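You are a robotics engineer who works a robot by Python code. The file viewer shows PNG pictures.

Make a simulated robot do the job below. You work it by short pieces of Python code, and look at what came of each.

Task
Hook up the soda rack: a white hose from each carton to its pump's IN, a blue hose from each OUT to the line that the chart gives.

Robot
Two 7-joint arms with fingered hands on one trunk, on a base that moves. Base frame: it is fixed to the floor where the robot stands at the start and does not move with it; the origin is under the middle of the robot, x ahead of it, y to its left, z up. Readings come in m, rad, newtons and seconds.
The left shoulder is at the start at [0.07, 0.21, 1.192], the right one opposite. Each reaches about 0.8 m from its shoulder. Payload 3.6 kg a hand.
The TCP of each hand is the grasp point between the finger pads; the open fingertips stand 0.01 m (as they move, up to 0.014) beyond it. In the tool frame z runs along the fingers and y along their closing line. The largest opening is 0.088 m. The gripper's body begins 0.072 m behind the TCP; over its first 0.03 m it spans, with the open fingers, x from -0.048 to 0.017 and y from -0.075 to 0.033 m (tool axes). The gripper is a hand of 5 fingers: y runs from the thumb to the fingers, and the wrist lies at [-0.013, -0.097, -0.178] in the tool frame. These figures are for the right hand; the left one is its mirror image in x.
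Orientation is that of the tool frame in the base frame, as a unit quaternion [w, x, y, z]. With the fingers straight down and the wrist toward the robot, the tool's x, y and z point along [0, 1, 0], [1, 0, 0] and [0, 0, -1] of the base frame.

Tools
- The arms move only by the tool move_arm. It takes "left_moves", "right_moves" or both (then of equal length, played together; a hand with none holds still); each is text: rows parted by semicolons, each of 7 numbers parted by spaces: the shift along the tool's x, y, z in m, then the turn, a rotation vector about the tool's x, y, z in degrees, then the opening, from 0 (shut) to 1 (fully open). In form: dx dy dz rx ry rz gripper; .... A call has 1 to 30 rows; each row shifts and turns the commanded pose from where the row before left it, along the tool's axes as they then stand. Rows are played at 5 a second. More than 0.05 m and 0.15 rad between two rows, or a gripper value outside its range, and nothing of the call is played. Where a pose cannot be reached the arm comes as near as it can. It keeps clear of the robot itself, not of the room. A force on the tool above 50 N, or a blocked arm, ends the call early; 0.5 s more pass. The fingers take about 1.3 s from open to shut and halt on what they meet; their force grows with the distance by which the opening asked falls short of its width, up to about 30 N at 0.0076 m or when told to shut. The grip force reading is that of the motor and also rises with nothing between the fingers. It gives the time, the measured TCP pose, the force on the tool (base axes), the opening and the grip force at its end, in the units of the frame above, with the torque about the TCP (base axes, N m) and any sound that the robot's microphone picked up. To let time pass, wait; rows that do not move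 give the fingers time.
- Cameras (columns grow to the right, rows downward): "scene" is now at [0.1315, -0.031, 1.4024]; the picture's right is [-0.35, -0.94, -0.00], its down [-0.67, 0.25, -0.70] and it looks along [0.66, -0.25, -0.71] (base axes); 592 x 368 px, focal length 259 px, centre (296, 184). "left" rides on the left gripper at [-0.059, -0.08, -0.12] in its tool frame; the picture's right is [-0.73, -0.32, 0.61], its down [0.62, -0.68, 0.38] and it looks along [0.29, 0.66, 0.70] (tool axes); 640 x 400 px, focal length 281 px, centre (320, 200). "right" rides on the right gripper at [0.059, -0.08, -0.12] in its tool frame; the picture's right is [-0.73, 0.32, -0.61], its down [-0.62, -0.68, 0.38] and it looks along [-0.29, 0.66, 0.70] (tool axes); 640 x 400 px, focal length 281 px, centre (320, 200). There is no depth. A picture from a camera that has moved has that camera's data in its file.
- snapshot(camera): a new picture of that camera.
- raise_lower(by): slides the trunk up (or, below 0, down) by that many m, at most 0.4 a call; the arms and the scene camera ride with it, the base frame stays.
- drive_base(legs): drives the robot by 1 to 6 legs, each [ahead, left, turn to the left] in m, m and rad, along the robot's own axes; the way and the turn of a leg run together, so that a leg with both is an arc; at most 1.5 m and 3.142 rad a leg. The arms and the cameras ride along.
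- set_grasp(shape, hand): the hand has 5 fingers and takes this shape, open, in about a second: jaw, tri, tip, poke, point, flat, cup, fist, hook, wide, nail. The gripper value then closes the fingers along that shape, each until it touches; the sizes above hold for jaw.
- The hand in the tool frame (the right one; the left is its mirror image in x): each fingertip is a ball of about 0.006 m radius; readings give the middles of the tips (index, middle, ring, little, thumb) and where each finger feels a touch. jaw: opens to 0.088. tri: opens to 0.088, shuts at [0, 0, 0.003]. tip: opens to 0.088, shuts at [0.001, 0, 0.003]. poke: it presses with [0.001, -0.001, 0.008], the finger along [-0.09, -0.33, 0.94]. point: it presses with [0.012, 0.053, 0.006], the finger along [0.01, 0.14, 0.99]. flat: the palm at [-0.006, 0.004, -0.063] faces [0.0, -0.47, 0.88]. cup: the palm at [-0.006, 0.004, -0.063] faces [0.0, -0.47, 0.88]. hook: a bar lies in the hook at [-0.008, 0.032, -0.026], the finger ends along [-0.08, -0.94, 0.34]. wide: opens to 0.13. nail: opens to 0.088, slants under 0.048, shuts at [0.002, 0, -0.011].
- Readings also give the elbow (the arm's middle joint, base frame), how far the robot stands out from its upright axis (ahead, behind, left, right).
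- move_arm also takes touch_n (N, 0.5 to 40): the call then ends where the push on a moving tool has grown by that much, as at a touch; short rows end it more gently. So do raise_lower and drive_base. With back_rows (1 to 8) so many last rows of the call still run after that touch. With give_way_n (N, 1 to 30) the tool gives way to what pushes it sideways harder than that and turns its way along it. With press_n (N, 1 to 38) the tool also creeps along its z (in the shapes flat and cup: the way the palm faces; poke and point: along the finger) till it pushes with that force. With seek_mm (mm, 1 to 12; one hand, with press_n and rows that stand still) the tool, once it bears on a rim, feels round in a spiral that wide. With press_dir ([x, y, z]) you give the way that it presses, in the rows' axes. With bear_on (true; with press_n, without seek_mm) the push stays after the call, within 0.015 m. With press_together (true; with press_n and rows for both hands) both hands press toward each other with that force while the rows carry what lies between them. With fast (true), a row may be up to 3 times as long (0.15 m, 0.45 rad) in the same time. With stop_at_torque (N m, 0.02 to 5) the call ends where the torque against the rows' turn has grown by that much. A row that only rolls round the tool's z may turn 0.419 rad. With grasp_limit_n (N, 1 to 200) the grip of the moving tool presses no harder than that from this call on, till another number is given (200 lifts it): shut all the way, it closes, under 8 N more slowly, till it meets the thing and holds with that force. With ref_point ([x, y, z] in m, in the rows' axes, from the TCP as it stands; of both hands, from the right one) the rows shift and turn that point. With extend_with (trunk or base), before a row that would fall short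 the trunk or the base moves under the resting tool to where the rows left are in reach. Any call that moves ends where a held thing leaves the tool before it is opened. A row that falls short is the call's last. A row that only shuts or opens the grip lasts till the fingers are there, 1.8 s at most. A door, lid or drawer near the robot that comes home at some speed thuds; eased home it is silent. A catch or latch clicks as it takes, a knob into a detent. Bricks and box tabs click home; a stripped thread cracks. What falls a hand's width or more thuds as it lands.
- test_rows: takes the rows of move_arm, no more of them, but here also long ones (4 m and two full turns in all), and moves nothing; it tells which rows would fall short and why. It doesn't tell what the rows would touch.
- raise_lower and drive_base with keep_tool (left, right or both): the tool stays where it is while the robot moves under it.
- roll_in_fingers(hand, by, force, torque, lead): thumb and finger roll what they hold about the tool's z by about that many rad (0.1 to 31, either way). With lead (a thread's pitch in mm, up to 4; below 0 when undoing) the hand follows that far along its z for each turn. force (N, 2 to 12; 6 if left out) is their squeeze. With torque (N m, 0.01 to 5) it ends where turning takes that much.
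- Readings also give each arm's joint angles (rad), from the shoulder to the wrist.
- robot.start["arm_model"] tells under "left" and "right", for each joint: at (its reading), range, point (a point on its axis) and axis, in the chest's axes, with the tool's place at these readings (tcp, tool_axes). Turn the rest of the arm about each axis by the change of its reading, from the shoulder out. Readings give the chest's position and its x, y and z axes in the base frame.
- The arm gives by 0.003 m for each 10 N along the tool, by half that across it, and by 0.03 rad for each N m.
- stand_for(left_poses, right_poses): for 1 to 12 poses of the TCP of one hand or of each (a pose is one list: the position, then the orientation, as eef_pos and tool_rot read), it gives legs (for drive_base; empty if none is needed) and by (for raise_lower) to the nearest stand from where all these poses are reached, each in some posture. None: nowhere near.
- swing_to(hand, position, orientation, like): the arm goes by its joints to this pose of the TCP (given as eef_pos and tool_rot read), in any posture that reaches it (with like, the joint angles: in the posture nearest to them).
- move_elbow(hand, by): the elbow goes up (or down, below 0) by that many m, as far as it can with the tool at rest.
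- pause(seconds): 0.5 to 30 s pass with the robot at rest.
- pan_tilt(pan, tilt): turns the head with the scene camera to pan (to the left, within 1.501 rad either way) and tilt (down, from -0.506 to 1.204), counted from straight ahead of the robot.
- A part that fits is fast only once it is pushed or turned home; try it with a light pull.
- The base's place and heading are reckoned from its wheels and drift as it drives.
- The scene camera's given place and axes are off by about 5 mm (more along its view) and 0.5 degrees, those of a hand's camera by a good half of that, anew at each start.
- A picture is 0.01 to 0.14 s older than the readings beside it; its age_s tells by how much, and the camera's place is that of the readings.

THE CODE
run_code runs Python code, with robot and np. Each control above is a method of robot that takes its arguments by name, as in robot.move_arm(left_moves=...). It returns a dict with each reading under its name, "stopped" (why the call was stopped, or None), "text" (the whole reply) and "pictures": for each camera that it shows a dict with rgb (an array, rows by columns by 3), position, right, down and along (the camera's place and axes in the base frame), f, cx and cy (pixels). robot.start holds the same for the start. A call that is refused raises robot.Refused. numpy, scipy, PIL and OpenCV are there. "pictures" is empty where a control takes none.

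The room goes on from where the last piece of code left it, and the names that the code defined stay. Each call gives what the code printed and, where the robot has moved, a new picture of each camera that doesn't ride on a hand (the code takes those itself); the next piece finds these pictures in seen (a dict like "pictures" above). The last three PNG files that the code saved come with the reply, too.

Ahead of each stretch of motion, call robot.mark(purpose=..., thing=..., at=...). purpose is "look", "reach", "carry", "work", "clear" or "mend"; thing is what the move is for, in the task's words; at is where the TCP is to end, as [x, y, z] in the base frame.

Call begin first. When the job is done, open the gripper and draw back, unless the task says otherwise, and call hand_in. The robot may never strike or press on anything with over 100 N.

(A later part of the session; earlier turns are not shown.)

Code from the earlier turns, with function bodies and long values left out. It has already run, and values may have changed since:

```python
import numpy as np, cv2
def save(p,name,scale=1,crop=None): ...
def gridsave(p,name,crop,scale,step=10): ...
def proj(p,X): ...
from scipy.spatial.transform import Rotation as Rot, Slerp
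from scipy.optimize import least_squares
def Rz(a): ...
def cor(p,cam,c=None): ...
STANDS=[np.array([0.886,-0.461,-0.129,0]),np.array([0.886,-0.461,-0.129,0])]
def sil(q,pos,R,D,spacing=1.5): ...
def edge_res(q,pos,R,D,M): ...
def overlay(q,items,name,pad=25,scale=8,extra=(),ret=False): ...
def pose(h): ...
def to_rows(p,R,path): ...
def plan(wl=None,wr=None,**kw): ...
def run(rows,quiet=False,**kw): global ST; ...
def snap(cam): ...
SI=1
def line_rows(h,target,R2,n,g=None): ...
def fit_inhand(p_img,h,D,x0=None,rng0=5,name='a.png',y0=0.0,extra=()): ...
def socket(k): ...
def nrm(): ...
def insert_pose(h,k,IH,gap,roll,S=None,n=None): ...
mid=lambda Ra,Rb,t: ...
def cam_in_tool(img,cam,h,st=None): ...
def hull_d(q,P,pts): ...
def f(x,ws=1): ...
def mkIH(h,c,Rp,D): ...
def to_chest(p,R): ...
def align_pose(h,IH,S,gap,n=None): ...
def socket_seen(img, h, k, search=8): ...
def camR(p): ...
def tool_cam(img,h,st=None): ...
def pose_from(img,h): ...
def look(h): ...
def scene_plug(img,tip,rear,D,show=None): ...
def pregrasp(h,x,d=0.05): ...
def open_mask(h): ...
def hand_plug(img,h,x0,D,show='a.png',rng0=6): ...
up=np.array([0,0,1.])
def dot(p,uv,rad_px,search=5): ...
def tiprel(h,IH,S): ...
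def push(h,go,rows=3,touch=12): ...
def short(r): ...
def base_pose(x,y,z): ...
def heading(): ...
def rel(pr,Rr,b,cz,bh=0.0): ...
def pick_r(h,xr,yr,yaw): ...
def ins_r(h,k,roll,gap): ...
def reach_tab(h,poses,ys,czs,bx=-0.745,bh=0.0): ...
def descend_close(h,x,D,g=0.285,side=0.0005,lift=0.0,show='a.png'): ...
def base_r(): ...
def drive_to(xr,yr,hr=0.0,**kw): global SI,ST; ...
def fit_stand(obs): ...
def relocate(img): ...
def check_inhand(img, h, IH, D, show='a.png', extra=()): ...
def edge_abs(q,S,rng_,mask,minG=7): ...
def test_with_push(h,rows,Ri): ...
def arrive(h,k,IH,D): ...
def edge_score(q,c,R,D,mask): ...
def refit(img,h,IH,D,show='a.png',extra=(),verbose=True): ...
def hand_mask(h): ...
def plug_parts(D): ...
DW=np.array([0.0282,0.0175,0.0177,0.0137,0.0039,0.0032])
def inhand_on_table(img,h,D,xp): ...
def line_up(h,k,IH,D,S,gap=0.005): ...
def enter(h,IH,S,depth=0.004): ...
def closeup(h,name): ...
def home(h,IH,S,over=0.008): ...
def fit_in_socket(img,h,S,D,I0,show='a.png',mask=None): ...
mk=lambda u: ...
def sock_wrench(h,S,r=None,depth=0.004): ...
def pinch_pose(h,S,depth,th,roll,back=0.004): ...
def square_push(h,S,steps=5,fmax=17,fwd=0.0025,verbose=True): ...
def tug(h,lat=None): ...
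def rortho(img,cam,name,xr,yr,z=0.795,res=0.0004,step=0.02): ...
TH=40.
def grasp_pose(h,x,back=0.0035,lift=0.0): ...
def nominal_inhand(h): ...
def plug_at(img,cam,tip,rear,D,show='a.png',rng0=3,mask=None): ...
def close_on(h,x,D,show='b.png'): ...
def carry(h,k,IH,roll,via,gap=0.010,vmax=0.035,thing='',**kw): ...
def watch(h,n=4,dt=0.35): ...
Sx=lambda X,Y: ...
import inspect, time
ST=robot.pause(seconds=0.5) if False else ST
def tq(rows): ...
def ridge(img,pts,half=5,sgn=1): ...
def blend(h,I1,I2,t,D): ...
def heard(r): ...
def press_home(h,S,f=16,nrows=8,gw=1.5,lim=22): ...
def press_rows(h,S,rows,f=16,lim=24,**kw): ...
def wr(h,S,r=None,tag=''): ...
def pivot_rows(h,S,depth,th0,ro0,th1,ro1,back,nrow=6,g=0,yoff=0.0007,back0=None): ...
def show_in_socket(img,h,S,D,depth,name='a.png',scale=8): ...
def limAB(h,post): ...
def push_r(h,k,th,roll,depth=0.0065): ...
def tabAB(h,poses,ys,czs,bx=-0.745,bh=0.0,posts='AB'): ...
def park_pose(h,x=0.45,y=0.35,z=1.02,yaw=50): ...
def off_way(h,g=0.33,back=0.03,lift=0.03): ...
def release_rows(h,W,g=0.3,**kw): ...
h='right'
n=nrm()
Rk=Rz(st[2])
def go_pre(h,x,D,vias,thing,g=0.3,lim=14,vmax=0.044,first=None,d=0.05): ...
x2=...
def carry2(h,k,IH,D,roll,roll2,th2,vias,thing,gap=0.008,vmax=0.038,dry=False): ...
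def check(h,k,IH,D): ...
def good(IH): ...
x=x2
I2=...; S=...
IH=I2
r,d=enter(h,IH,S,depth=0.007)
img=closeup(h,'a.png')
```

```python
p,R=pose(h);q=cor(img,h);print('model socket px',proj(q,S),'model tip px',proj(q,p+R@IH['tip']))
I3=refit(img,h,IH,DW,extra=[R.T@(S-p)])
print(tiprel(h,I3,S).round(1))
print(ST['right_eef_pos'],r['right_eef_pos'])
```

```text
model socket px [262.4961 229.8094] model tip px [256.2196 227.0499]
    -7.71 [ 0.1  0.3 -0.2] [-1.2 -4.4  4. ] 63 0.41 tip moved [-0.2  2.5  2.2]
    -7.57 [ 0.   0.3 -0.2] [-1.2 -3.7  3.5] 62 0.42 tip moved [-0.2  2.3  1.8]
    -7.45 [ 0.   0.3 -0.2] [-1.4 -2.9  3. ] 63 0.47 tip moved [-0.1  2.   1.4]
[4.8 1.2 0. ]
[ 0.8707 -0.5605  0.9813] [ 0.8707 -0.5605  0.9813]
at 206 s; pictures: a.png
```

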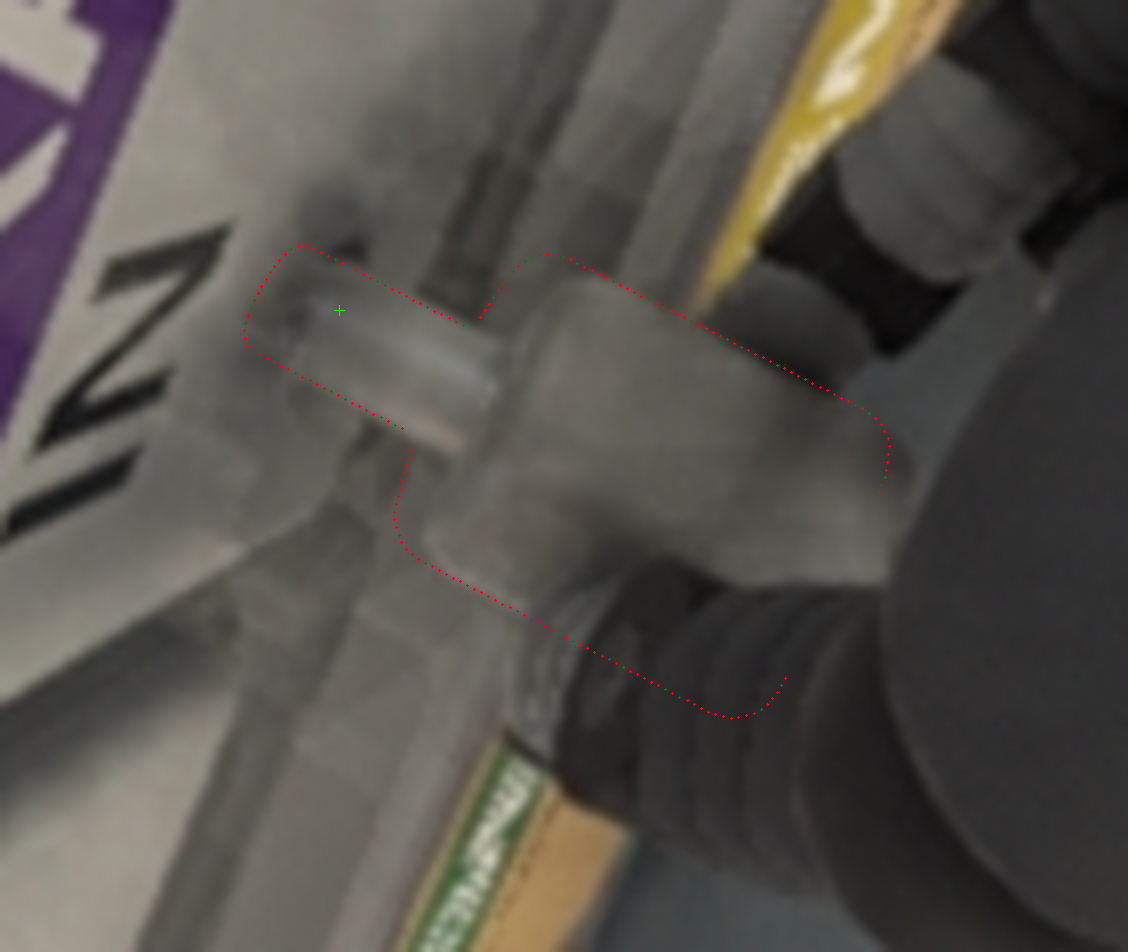

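```python
def stack(h,m=4):
    ims=[look(h) for i in range(m)];im=dict(ims[-1]);im['rgb']=np.mean([a['rgb'].astype(float) for a in ims],0).round().astype(np.uint8);return im
def stretch(img,h):
    sl=(slice(205,280),slice(245,345) if h=='right' else slice(295,395));v=img['rgb'][sl].astype(float);lo,hi=np.percentile(v,[15,97])
    im=dict(img);im['rgb']=np.clip((img['rgb'].astype(float)-lo)/(hi-lo)*200+30,0,255).astype(np.uint8);return im
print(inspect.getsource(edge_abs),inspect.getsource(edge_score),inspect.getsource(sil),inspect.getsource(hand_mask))
im=stretch(stack(h),h);gridsave(im,'a.png',(240,205,345,280),11,5)
```

```text
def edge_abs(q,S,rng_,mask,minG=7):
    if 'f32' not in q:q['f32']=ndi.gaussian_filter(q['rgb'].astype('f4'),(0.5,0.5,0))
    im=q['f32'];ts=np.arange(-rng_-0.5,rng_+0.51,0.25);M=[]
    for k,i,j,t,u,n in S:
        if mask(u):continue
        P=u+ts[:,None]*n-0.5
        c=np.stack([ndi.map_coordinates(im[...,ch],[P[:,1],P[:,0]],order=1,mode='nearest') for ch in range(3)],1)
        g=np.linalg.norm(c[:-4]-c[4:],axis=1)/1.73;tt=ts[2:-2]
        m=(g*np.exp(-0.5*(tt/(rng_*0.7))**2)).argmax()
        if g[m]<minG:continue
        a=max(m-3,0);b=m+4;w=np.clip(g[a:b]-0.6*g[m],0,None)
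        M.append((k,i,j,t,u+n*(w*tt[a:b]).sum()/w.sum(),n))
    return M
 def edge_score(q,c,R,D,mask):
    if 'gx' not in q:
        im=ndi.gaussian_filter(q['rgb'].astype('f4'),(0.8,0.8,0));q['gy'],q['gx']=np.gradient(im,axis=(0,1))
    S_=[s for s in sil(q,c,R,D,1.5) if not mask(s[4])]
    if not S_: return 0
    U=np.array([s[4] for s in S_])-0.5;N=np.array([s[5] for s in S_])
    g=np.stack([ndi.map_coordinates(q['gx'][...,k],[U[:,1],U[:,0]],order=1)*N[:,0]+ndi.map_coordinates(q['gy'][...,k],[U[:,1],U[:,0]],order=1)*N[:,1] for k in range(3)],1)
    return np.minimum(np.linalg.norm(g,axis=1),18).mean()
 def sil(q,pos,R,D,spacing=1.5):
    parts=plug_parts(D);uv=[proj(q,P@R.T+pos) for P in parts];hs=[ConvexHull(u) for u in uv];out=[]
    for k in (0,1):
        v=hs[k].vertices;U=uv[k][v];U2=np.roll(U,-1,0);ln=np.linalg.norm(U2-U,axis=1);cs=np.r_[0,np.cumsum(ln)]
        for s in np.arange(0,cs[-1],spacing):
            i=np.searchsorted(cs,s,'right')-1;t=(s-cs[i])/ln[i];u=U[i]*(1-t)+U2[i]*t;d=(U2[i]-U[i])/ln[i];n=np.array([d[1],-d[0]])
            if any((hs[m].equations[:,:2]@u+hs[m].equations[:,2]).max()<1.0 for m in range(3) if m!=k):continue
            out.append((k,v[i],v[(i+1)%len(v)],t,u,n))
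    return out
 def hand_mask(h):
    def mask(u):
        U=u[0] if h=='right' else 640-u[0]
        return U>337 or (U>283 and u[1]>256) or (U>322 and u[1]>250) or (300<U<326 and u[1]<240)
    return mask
at 207 s; pictures: a.png
```

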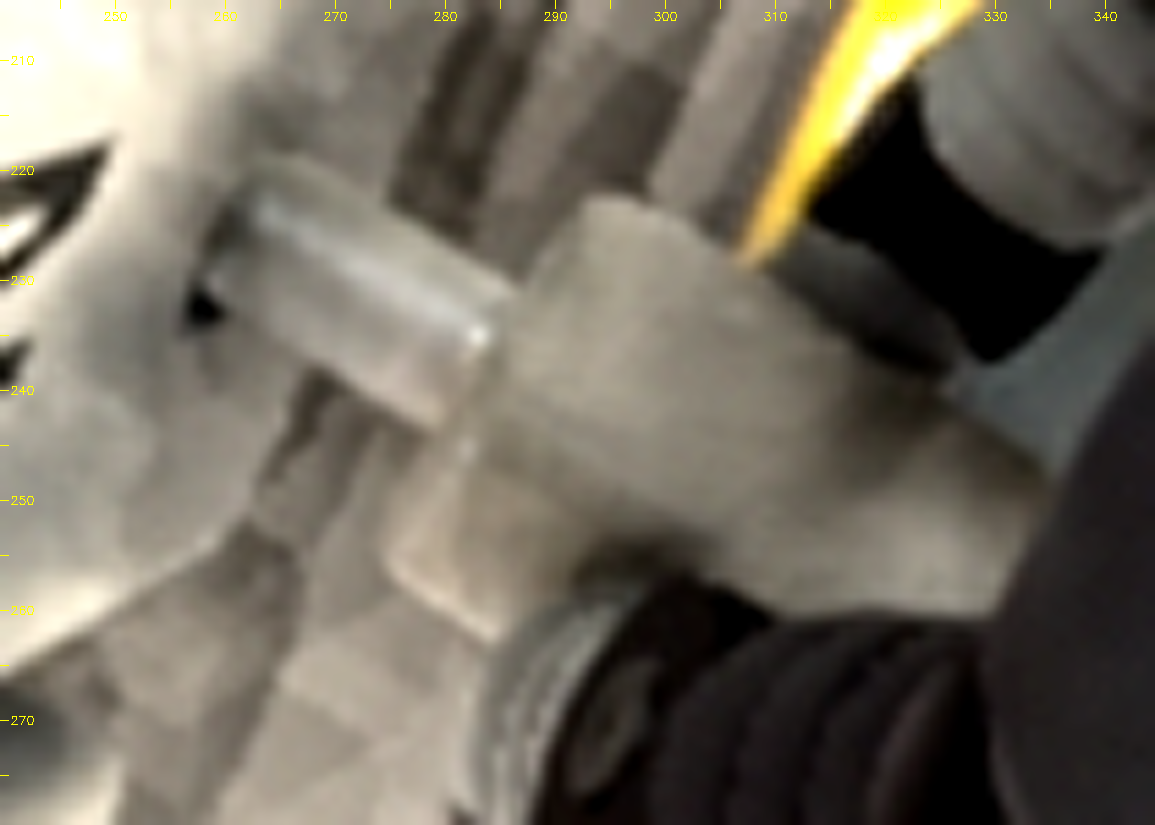

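```python
img=stack(h,3);p,R=pose(h);q=cor(img,h);print('pose',p,'model socket px',proj(q,S))
im=stretch(img,h)
I0=mkIH(h,I3['c']-I3['a']*0.002,I3['R'],DW)
I4=refit(im,h,I0,DW,extra=[R.T@(S-p)])
a=Rk.T@R@I4['a'];print(tiprel(h,I4,S).round(1),np.degrees(a[1:]).round(1),'rel to nominal',np.degrees(I4['x'][3:]).round(1),(I4['x'][:3]*1e3).round(1))
```

```text
pose [ 0.8709 -0.56    0.9818] model socket px [263.4686 228.9323]
    -16.03 [-0.9 -0.1  1.1] [-6.3 -6.8 -2.4] 117 0.28 tip moved [-1.2 -1.1  4.6]
    -16.03 [-0.9 -0.1  1.1] [-6.3 -6.8 -2.4] 117 0.28 tip moved [-1.2 -1.1  4.6]
    -16.03 [-0.9 -0.1  1.1] [-6.3 -6.8 -2.4] 117 0.28 tip moved [-1.2 -1.1  4.6]
[ 1.5 -2.6  1.9] [-7.9  8.3] rel to nominal [ -2.2 -21.9  -6.9] [-3.  -0.5  1.4]
at 207 s; pictures: a.png
```

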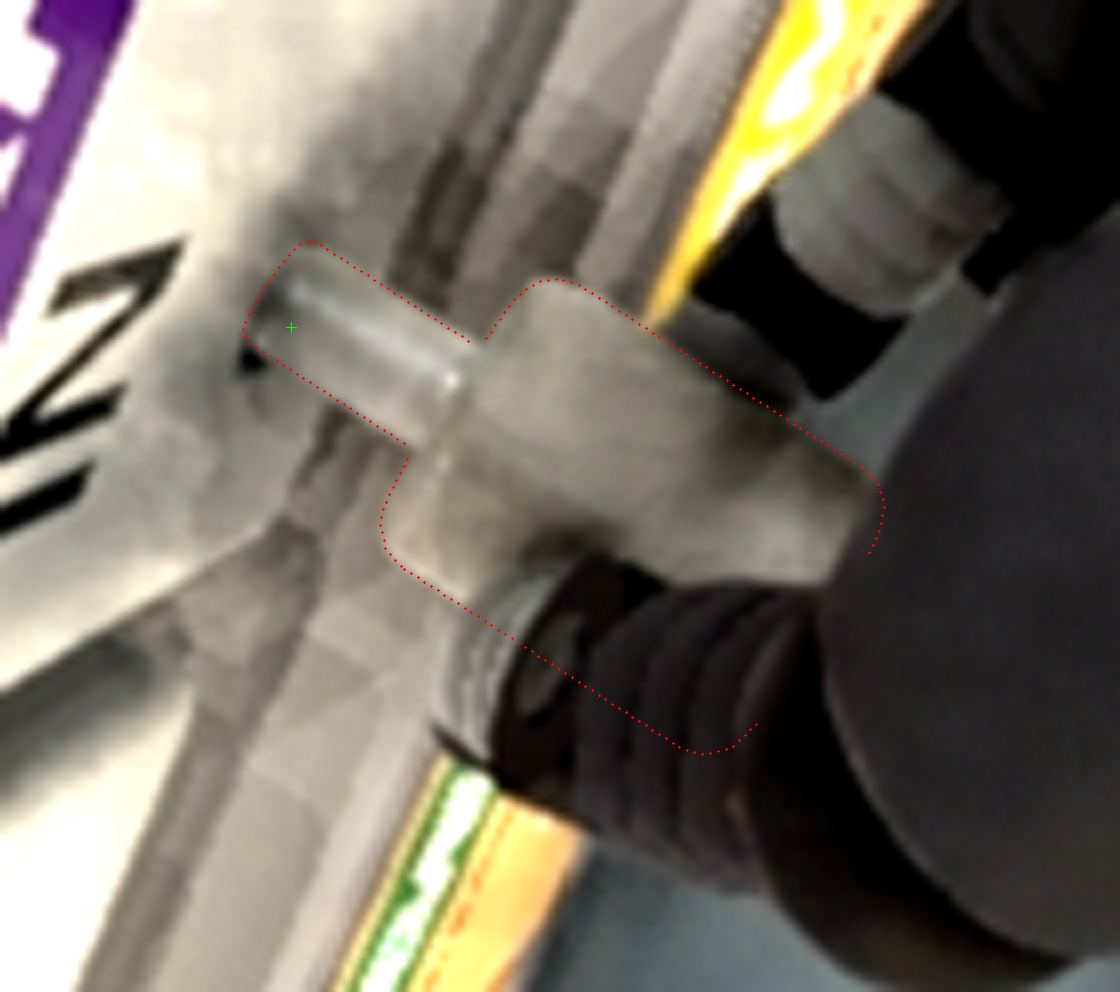

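```python
def part_align(h,IH,S,gap,frac):
    n=nrm();p,R=pose(h);a=R@IH['a'];v=np.cross(a,n);ang=np.arctan2(np.linalg.norm(v),a@n)
    R2=Rot.from_rotvec(v/max(np.linalg.norm(v),1e-9)*ang*frac).as_matrix()@R
    return S-n*gap-R2@IH['tip'],R2
def check2(h,k,IH,D,S=None,name='a.png'):
    img=stack(h,2)
    if S is None:S=socket_seen(img,h,k)
    p,R=pose(h);I2=refit(stretch(img,h),h,IH,D,extra=[R.T@(S-p)],verbose=False,show=name)
    a=Rz(STANDS[SI][2]).T@R@I2['a'];print('tip rel',tiprel(h,I2,S).round(1),'axis off',np.degrees(a[1:]).round(1),'refit rot',I2['rot'].round(1),'total',np.degrees(I2['x'][3:]).round(1),(I2['x'][:3]*1e3).round(1),'rms',round(I2['rms'],2));return S,I2,img
IH=I4;p,R=pose(h)
pi,Ri=part_align(h,IH,S,0.003,0.4)
r=run({h:to_rows(p,R,[(p-n*0.004,R,0),((p-n*0.004+pi)/2,mid(R,Ri,0.5),0),(pi,Ri,0)])},quiet=True,grasp_limit_n=18);wr(h,S)
S,I2,img=check2(h,'i4',IH,DW,S)
```

```text
None pinch rel [-31.4   1.7  -4.3] F [ 0.2 -0.2 -0.2] Ftool [0.2 0.3 0.1] M [ 0.01 -0.04  0.03] gf 8.2 [[-0.3, 11.7, 2.4], [2.2, -10.5, 2.1]] []
tip rel [-3.8 -2.7  4.6] axis off [-5.9  9.9] refit rot [-1.6 -4.1  3.1] total [ -4.6 -25.8  -4. ] [-3.2 -0.5  1.4] rms 0.37
at 209 s; pictures: scene, a.png
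```

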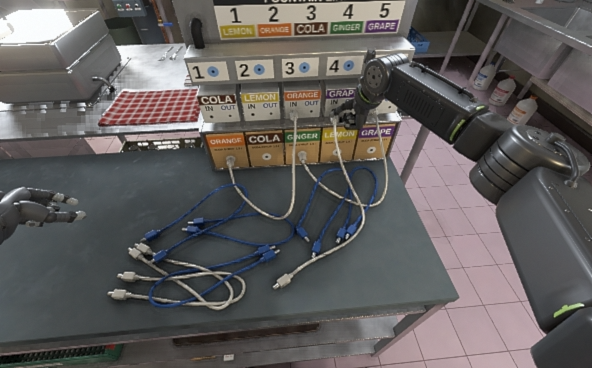

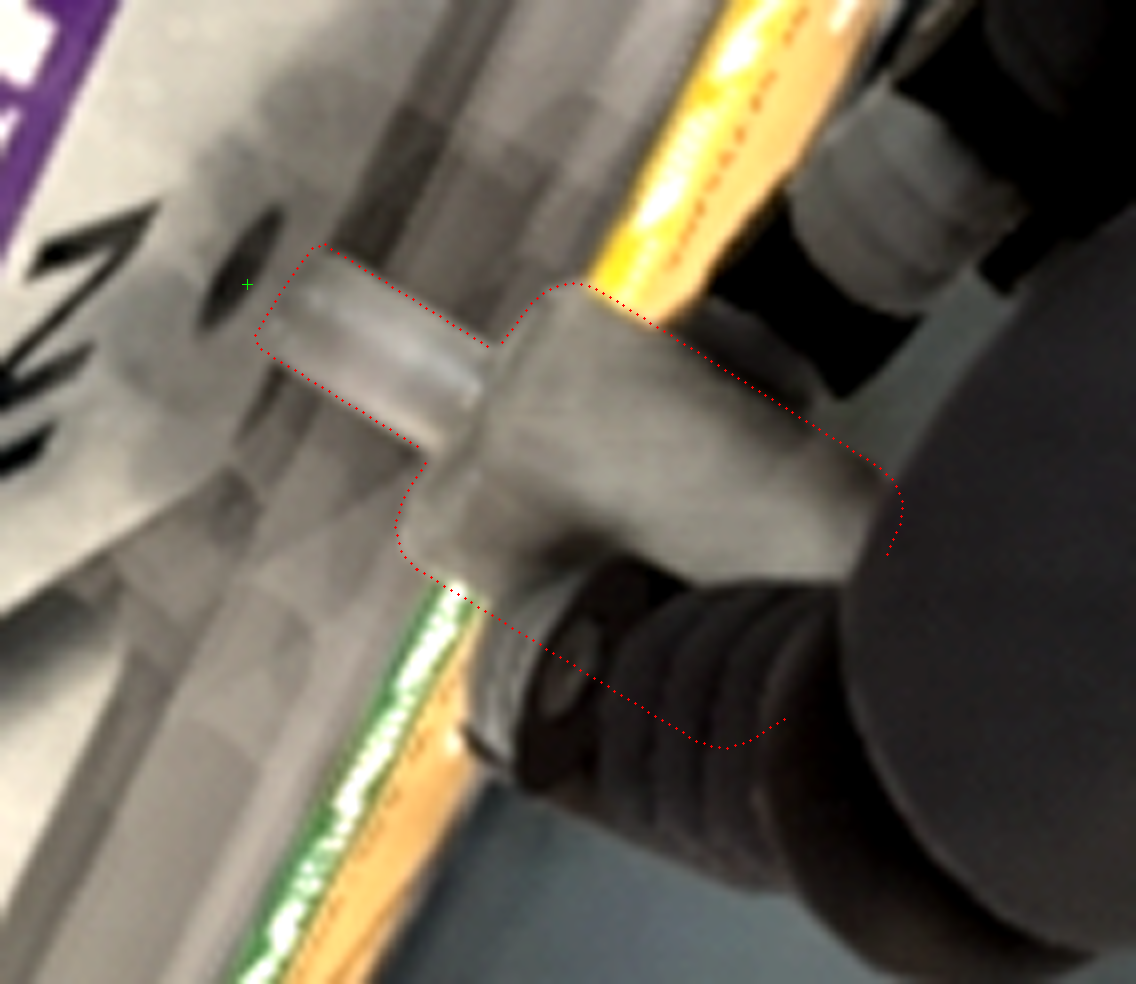

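```python
IH=blend(h,IH,I2,0.85,DW);p,R=pose(h)
pi,Ri=part_align(h,IH,S,0.0025,0.0);print((Rk.T@(pi-p)*1e3).round(1))
path=[((p+pi)/2,R,0),(pi,R,0),(pi+n*0.001,R,0)]+[(pi+n*(0.001+0.0018*(i+1)),R,0) for i in range(4)]
r=run({h:to_rows(p,R,path)},quiet=True,touch_n=3);wr(h,S);print(tiprel(h,IH,S).round(1))
S,I2,img=check2(h,'i4',IH,DW,S)
```

```text
[ 1.2  2.6 -4.2]
 None pinch rel [-24.3   3.2  -6.3] F [-3.3 -0.4 -0.5] Ftool [-3.   0.2 -1.4] M [-0.    0.01 -0.01] gf 15.7 [[-0.3, 11.7, 2.4], [0.0, -10.3, 1.9]] []
[ 4.  -1.5 -0.9]
tip rel [-1.3 -4.2  8.1] axis off [-15.4  33.2] refit rot [ 14.3 -24.5  15.5] total [  5.6 -49.2  15.2] [-3.3 -1.6 -0.1] rms 0.52
at 215 s; pictures: scene, a.png
```

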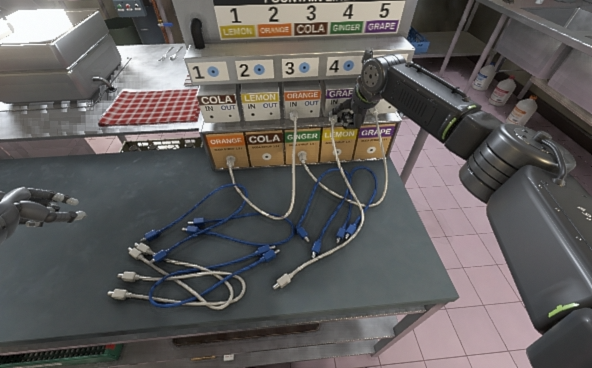

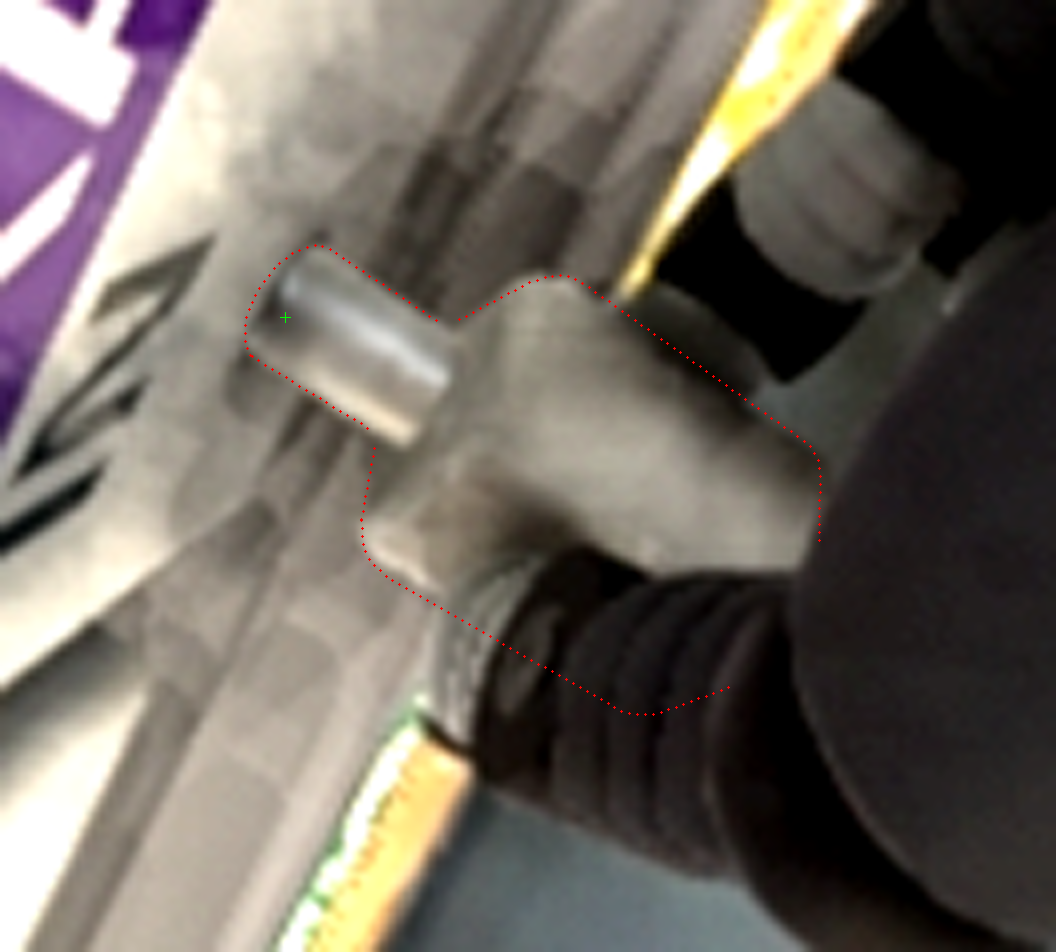

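```python
im=stretch(img,h);gridsave(im,'a.png',(240,205,345,280),11,5)
p,R=pose(h);q=tool_cam(im,h);St=R.T@(S-p)
overlay(q,[(IH['c']-IH['a']*0.001,IH['R'],DW)],'b.png',30,9,extra=[St])
gridsave(snap('scene'),'c.png',(315,90,385,140),14,5)
print(ST['right_touch'])
```

```text
[[0.0002, 0.0109, 0.0031], None, None, None, [0.0007, -0.006, 0.0025]]
at 215 s; pictures: a.png, b.png, c.png
```

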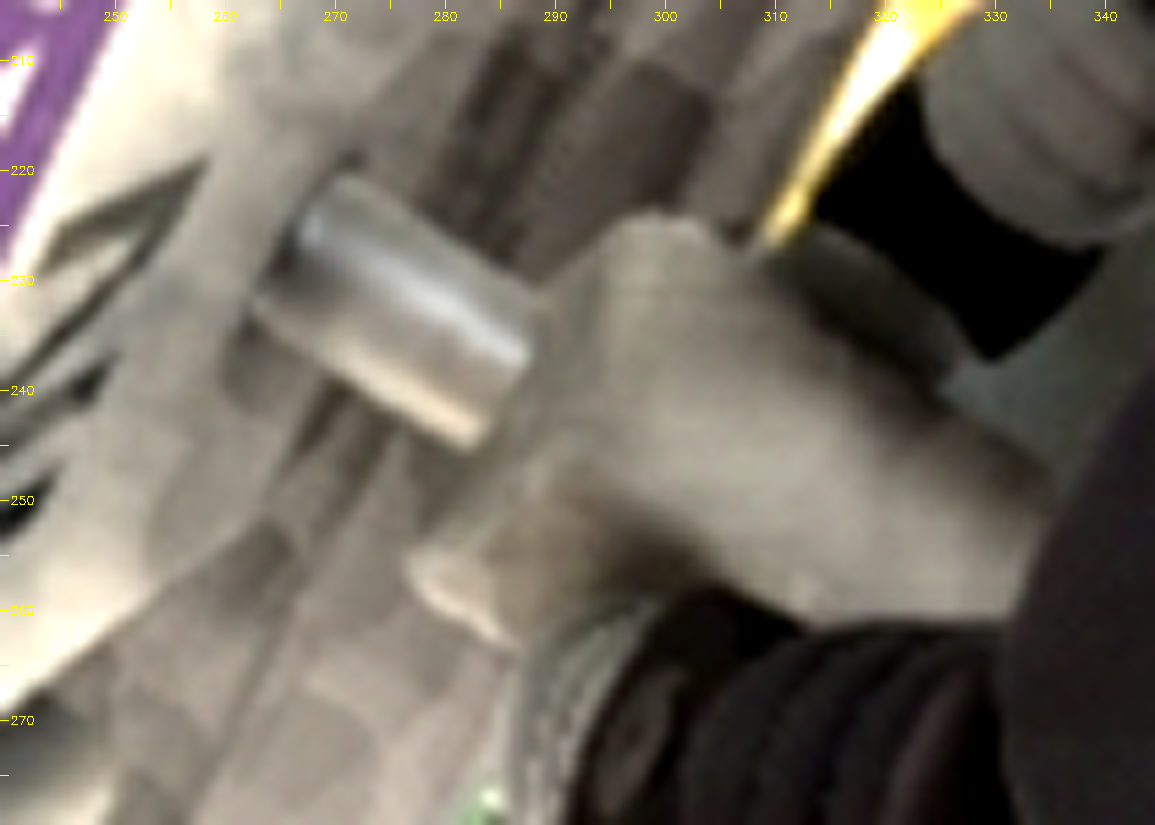

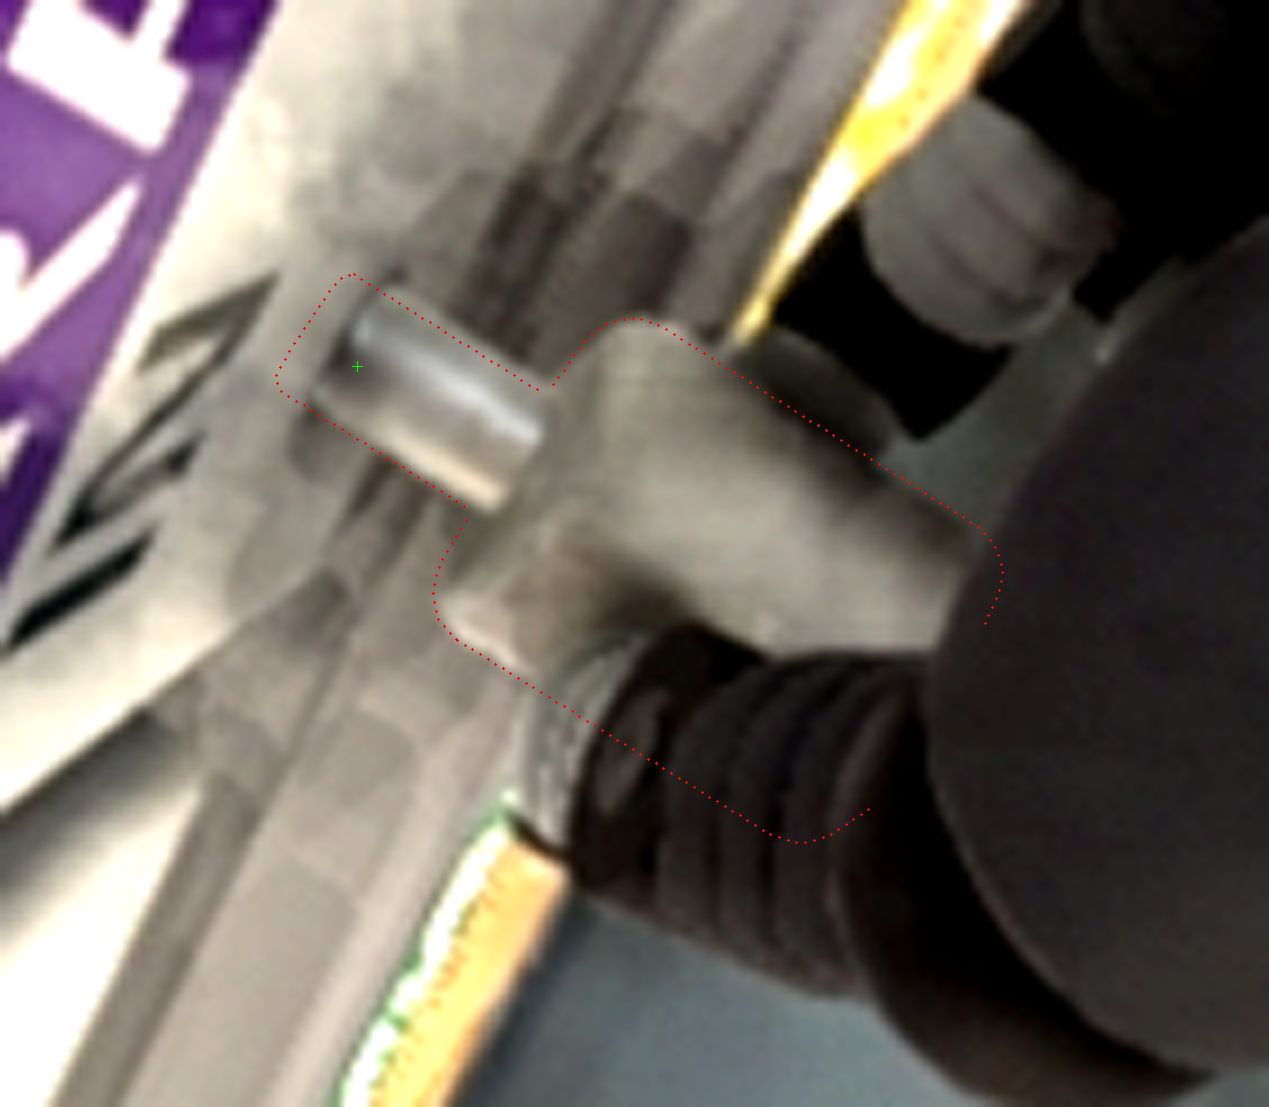

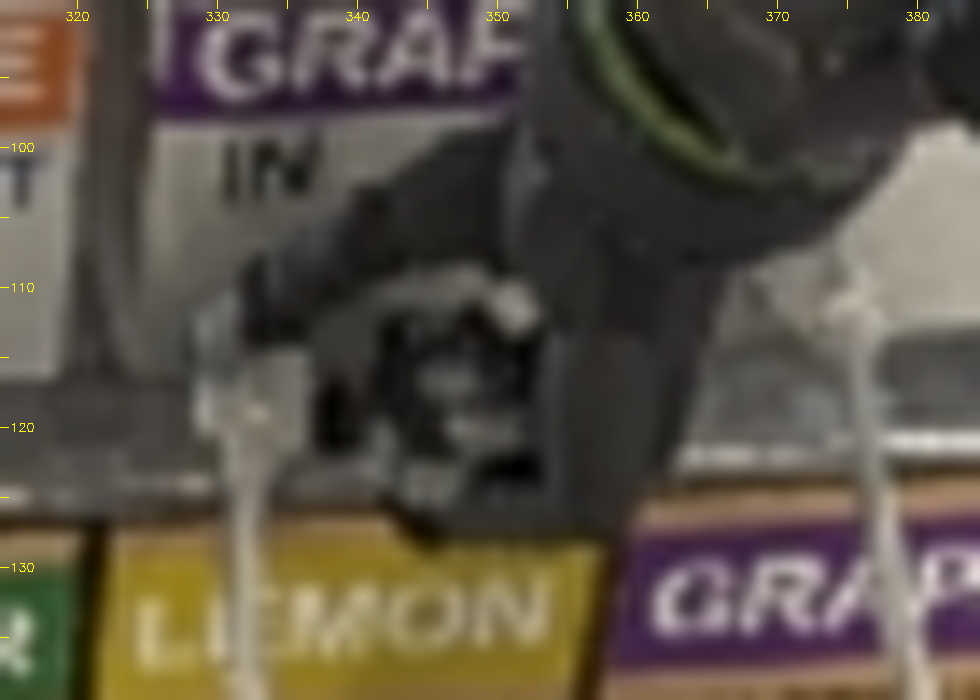

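```python
def onto_axis(h,IH,S,adv,nrow=3,**kw):
    n=nrm();p,R=pose(h);a=IH['a'];piv=np.array([0,0,0.003]);c=IH['c']+a*((piv-IH['c'])@a)
    v=p+R@c-S;lat=v-n*(v@n);print('lateral',(Rz(STANDS[SI][2]).T@lat*1e3).round(1))
    path=[(p-lat*min(1,(i+1)/(nrow-1))+n*adv*(i+1)/nrow,R,0) for i in range(nrow)]
    return run({h:to_rows(p,R,path)},quiet=True,**kw)
r=onto_axis(h,IH,S,0.005,nrow=4);wr(h,S)
img=look(h);gridsave(stretch(img,h),'a.png',(240,205,345,280),11,5)
```

```text
lateral [-0.   3.  -6.4]
 None pinch rel [-20.2   1.8  -3.2] F [-11.8   0.2  -4.9] Ftool [-12.3   2.3  -2.1] M [ 0.02 -0.   -0.02] gf 17.2 [[-0.5, 12.2, 3.7], [-0.9, -10.0, 1.3]] []
at 217 s; pictures: scene, a.png
```

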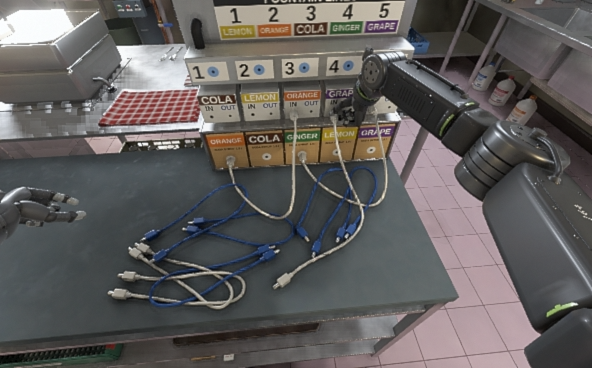

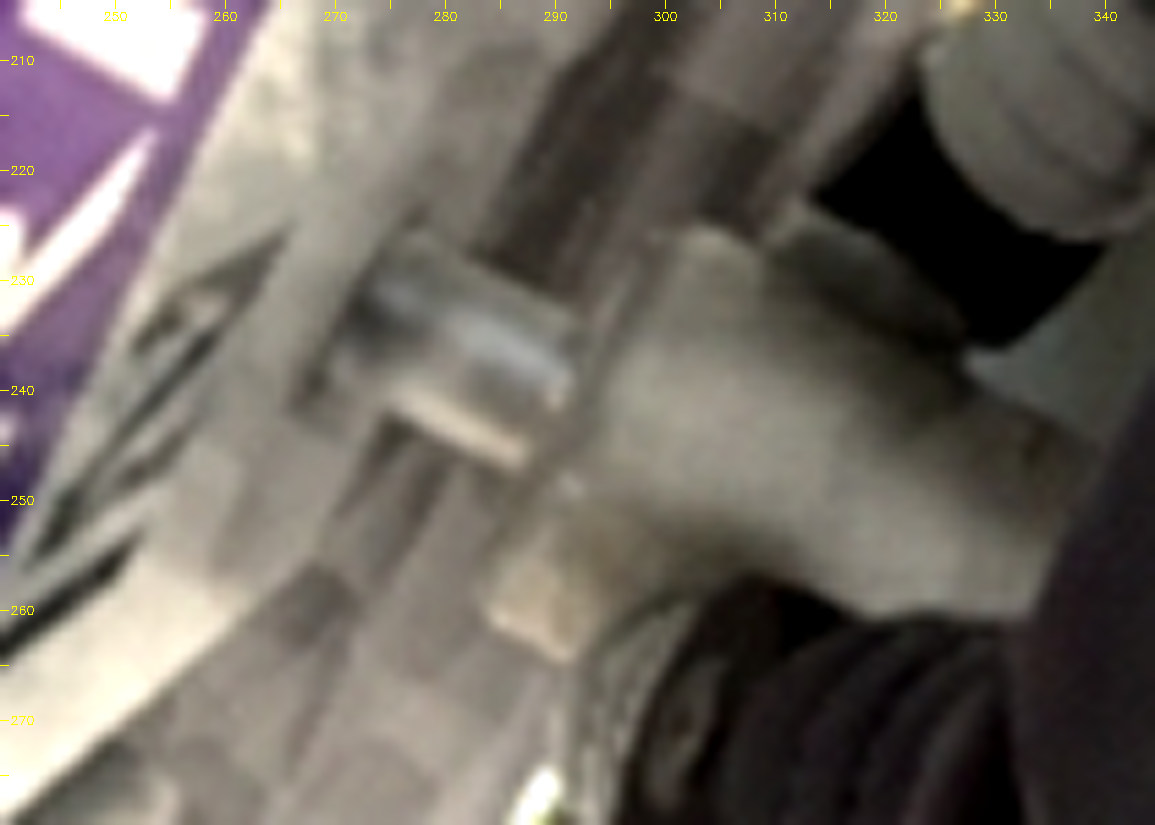

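```python
p,R=pose(h)
r=run(line_rows(h,p+Rk@[-0.003,-0.001,0.0005],R,2),quiet=True,grasp_limit_n=6);wr(h,S)
img=look(h);gridsave(stretch(img,h),'a.png',(240,205,345,280),11,5)
```

```text
None pinch rel [-20.2   1.1   0.4] F [-0.2  0.2 -1.5] Ftool [-0.8  1.   0.8] M [-0.01 -0.03 -0.03] gf 3.2 [[0.3, 10.5, 3.7], [0.5, -10.4, 2.1]] []
at 219 s; pictures: scene, a.png
```

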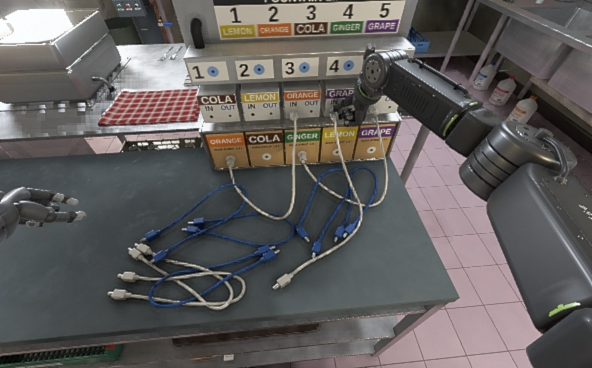

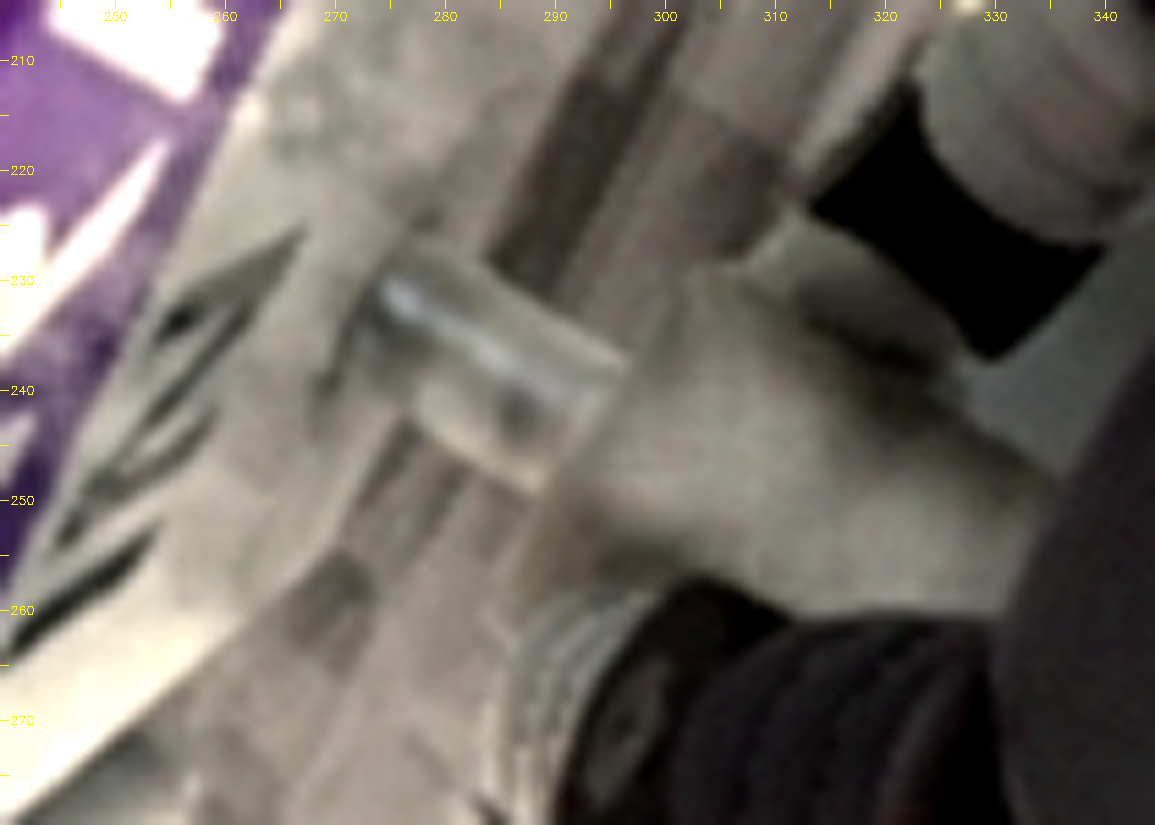

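```python
print(ST['right_touch'],ST['right_gripper_width'])
img=look(h);im=stretch(img,h);p,R=pose(h);q=tool_cam(im,h);St=R.T@(S-p);nt=R.T@n
def fit_free(q,h,D,St,nt,mask,depths=(0.001,0.002,0.003,0.004),pit=range(-25,26,5),yw=range(-15,16,5),rl=(-15,0,15),top=4):
    y=np.array([0,1.,0]);y=y-nt*(y@nt);y/=np.linalg.norm(y);Rb=np.stack([nt,y,np.cross(nt,y)],1)
    if Rb[:,2]@[0,0,-1]<0:Rb=Rb@np.diag([1,-1,-1])
    def PR(x):
        Rr=Rb@Rot.from_rotvec(x[3:]).as_matrix();return St+Rb@np.r_[0,x[1:3]]+Rr@np.array([x[0]-D[0]/2-D[3],0,0]),Rr
    cand=sorted([(-edge_score(q,*PR(np.r_[d,0,0,np.radians([c,a,b])]),D,mask),d,c,a,b) for d in depths for a in pit for b in yw for c in rl])
    out=[]
    for _,d,c,a,b in cand[:top]:
        x=np.r_[d,0,0,np.radians([c,a,b])]
        for it in range(4):
            M=edge_abs(q,sil(q,*PR(x),D,1.0),2.5 if it<2 else 1.5,mask,minG=6)
            f=lambda x:np.r_[edge_res(q,*PR(x),D,M),x[1:3]/0.0006,x[3:]/[0.3,0.5,0.3]]
            x=least_squares(f,x,loss='soft_l1',f_scale=0.5,x_scale=[1e-3]*3+[.03]*3).x
        out.append((-edge_score(q,*PR(x),D,mask),x,*PR(x)))
    out.sort(key=lambda t:t[0]);ft=np.array(ST[h+'_fingertips'])
    for sc,x,c,Rr in out:print(round(sc,1),'depth',round(x[0]*1e3,1),'rot',np.degrees(x[3:]).round(0),'index in plug',(Rr.T@(ft[0]-c)*1e3).round(1),'thumb',(Rr.T@(ft[4]-c)*1e3).round(1))
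    return out
out=fit_free(q,h,DW,St,nt,lambda u:hand_mask(h)(u) or u[0]<274,depths=(0.001,0.0025),pit=range(-30,21,10),yw=range(-10,11,10))
overlay(q,[(out[0][2],out[0][3],DW)],'a.png',30,9,extra=[St])
```

```text
[[0.0003, 0.0108, 0.0038], None, None, None, [0.001, -0.0057, 0.0015]] 0.0088
-15.2 depth 2.9 rot [-2. -2. -3.] index in plug [ 7.9 -8.6 -0.6] thumb [ 3.9 11.8  2. ]
-14.6 depth 3.5 rot [-31. -12.  -2.] index in plug [ 6.9 -7.8 -1.3] thumb [ 4.6  8.9 11.1]
-14.4 depth 2.6 rot [-30.   3.  -6.] index in plug [ 8.8 -7.7 -6. ] thumb [3.4 9.1 5.3]
-13.5 depth 2.9 rot [-28.  -4.  -2.] index in plug [ 7.6 -7.3 -3.4] thumb [ 4.4 10.1  7.8]
at 219 s; pictures: a.png
```

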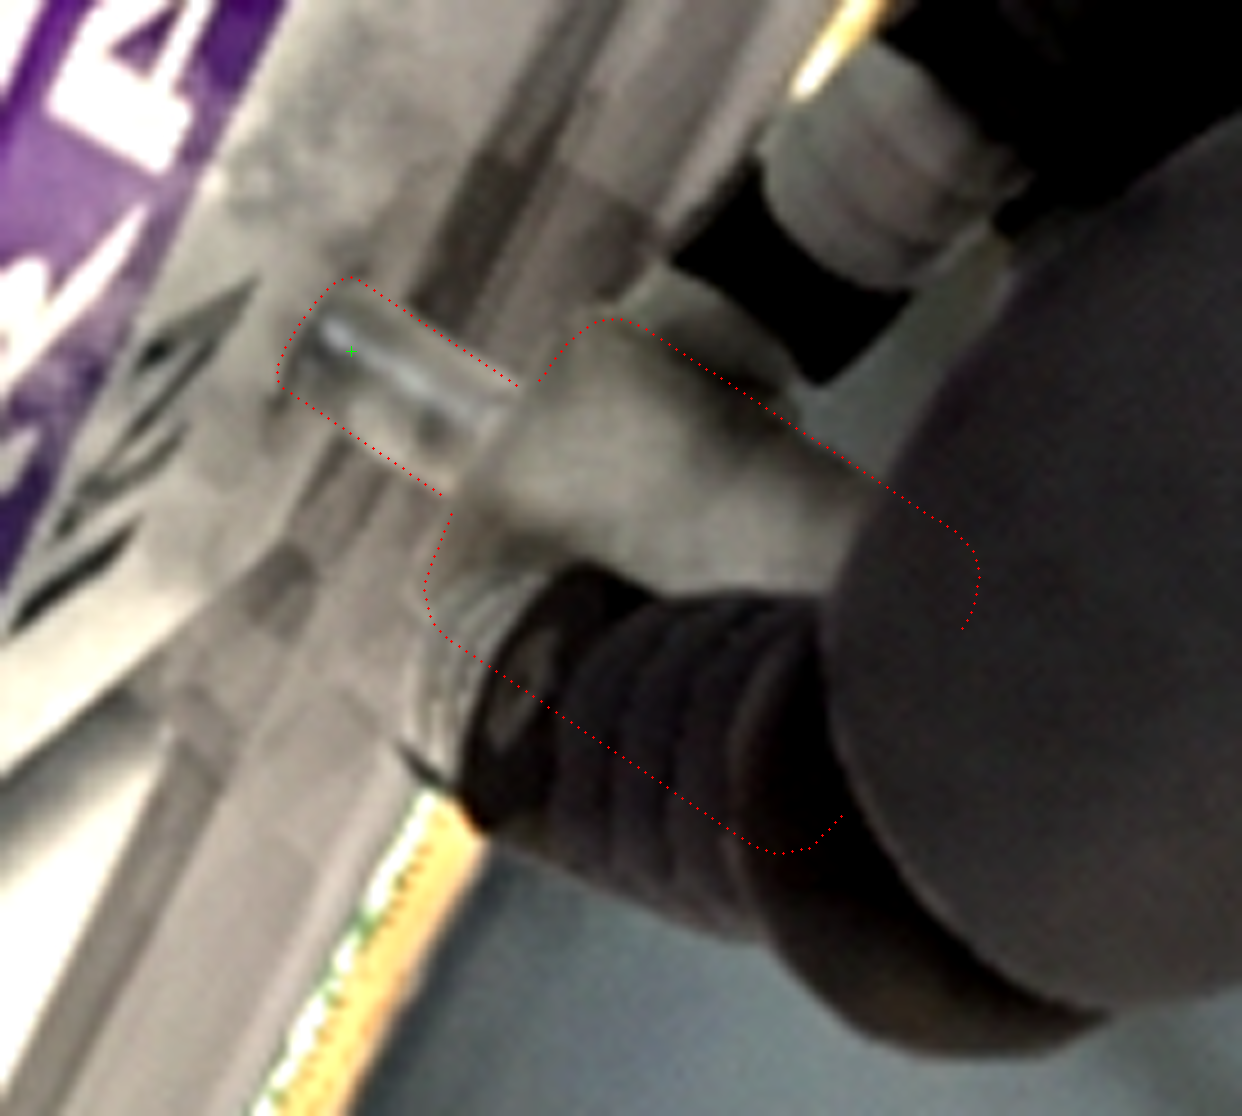

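```python
ims=[snap('scene') for i in range(5)];sc=dict(ims[-1]);sc['rgb']=np.mean([a['rgb'].astype(float) for a in ims],0).round().astype(np.uint8)
qs=cor(sc,'scene');c_,R_=out[0][2],out[0][3]
ft=np.array(ST[h+'_fingertips'])
overlay(qs,[(p+R@c_,R@R_,DW)],'b.png',14,22,extra=[S,p+R@ft[0],p+R@ft[4]])
img=stack(h,5);gridsave(stretch(img,h),'a.png',(255,210,350,285),12,5)
```

```text
at 219 s; pictures: b.png, a.png
```

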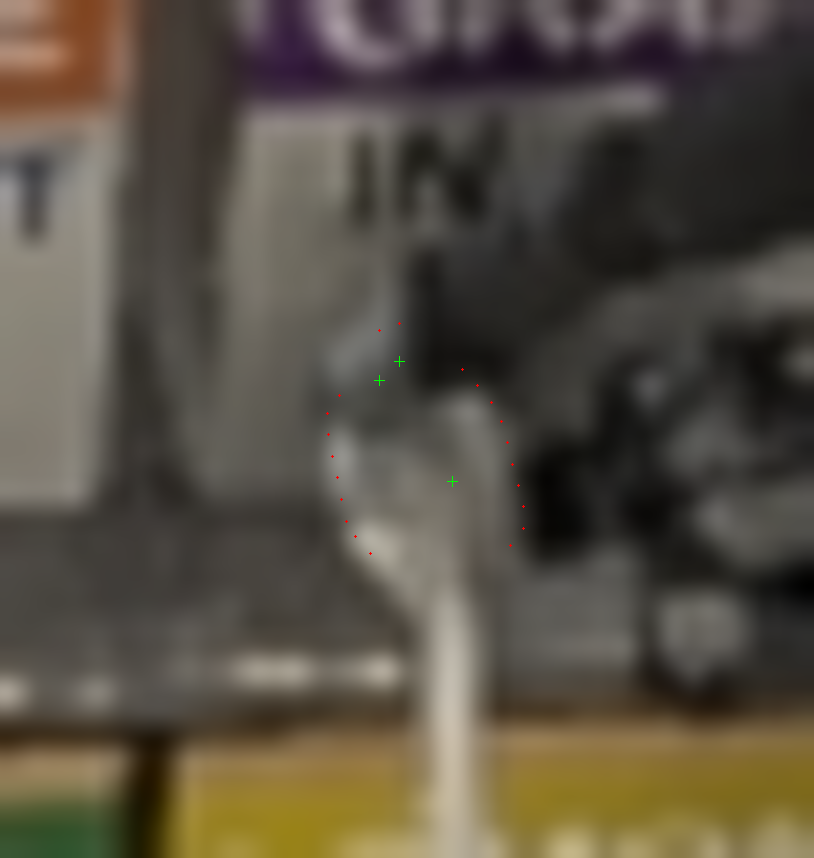

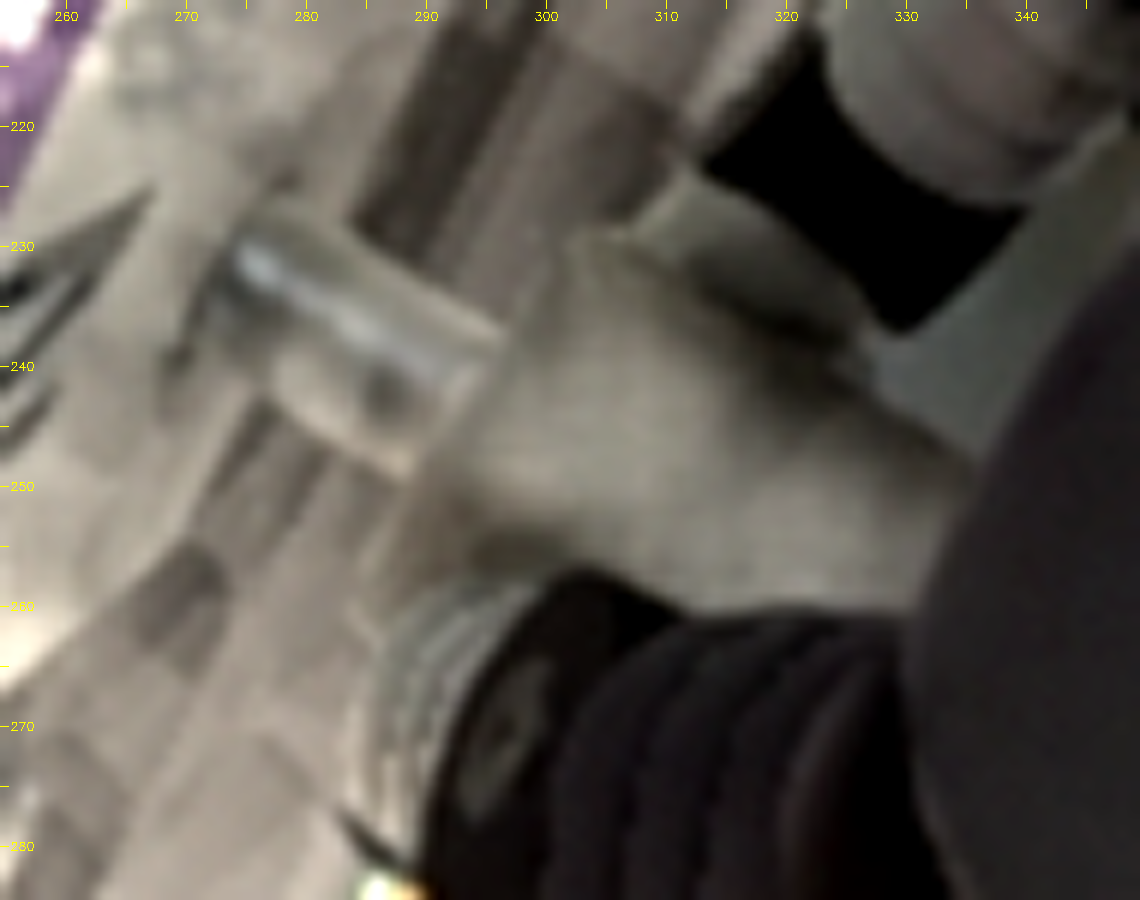

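```python
p,R=pose(h);d=R.T@n*0.0015
r=run({h:['0 0 0 0 0 0 0']*2+['%.4f %.4f %.4f 0 0 0 0'%tuple(d)]*3},quiet=True,grasp_limit_n=14);wr(h,S);print(r['right_gripper_width'],r.get('right_touch'))
img=look(h);gridsave(stretch(img,h),'a.png',(255,210,350,285),12,5)
```

```text
None pinch rel [-17.7   2.1   0.4] F [-0.5 -0.3  0.7] Ftool [-0.1 -0.4 -0.8] M [-0.02  0.01  0.01] gf 14.1 [[2.9, 2.7, 1.5], [-2.1, -2.6, 0.2]] []
0.0071 None
at 221 s; pictures: scene, a.png
```

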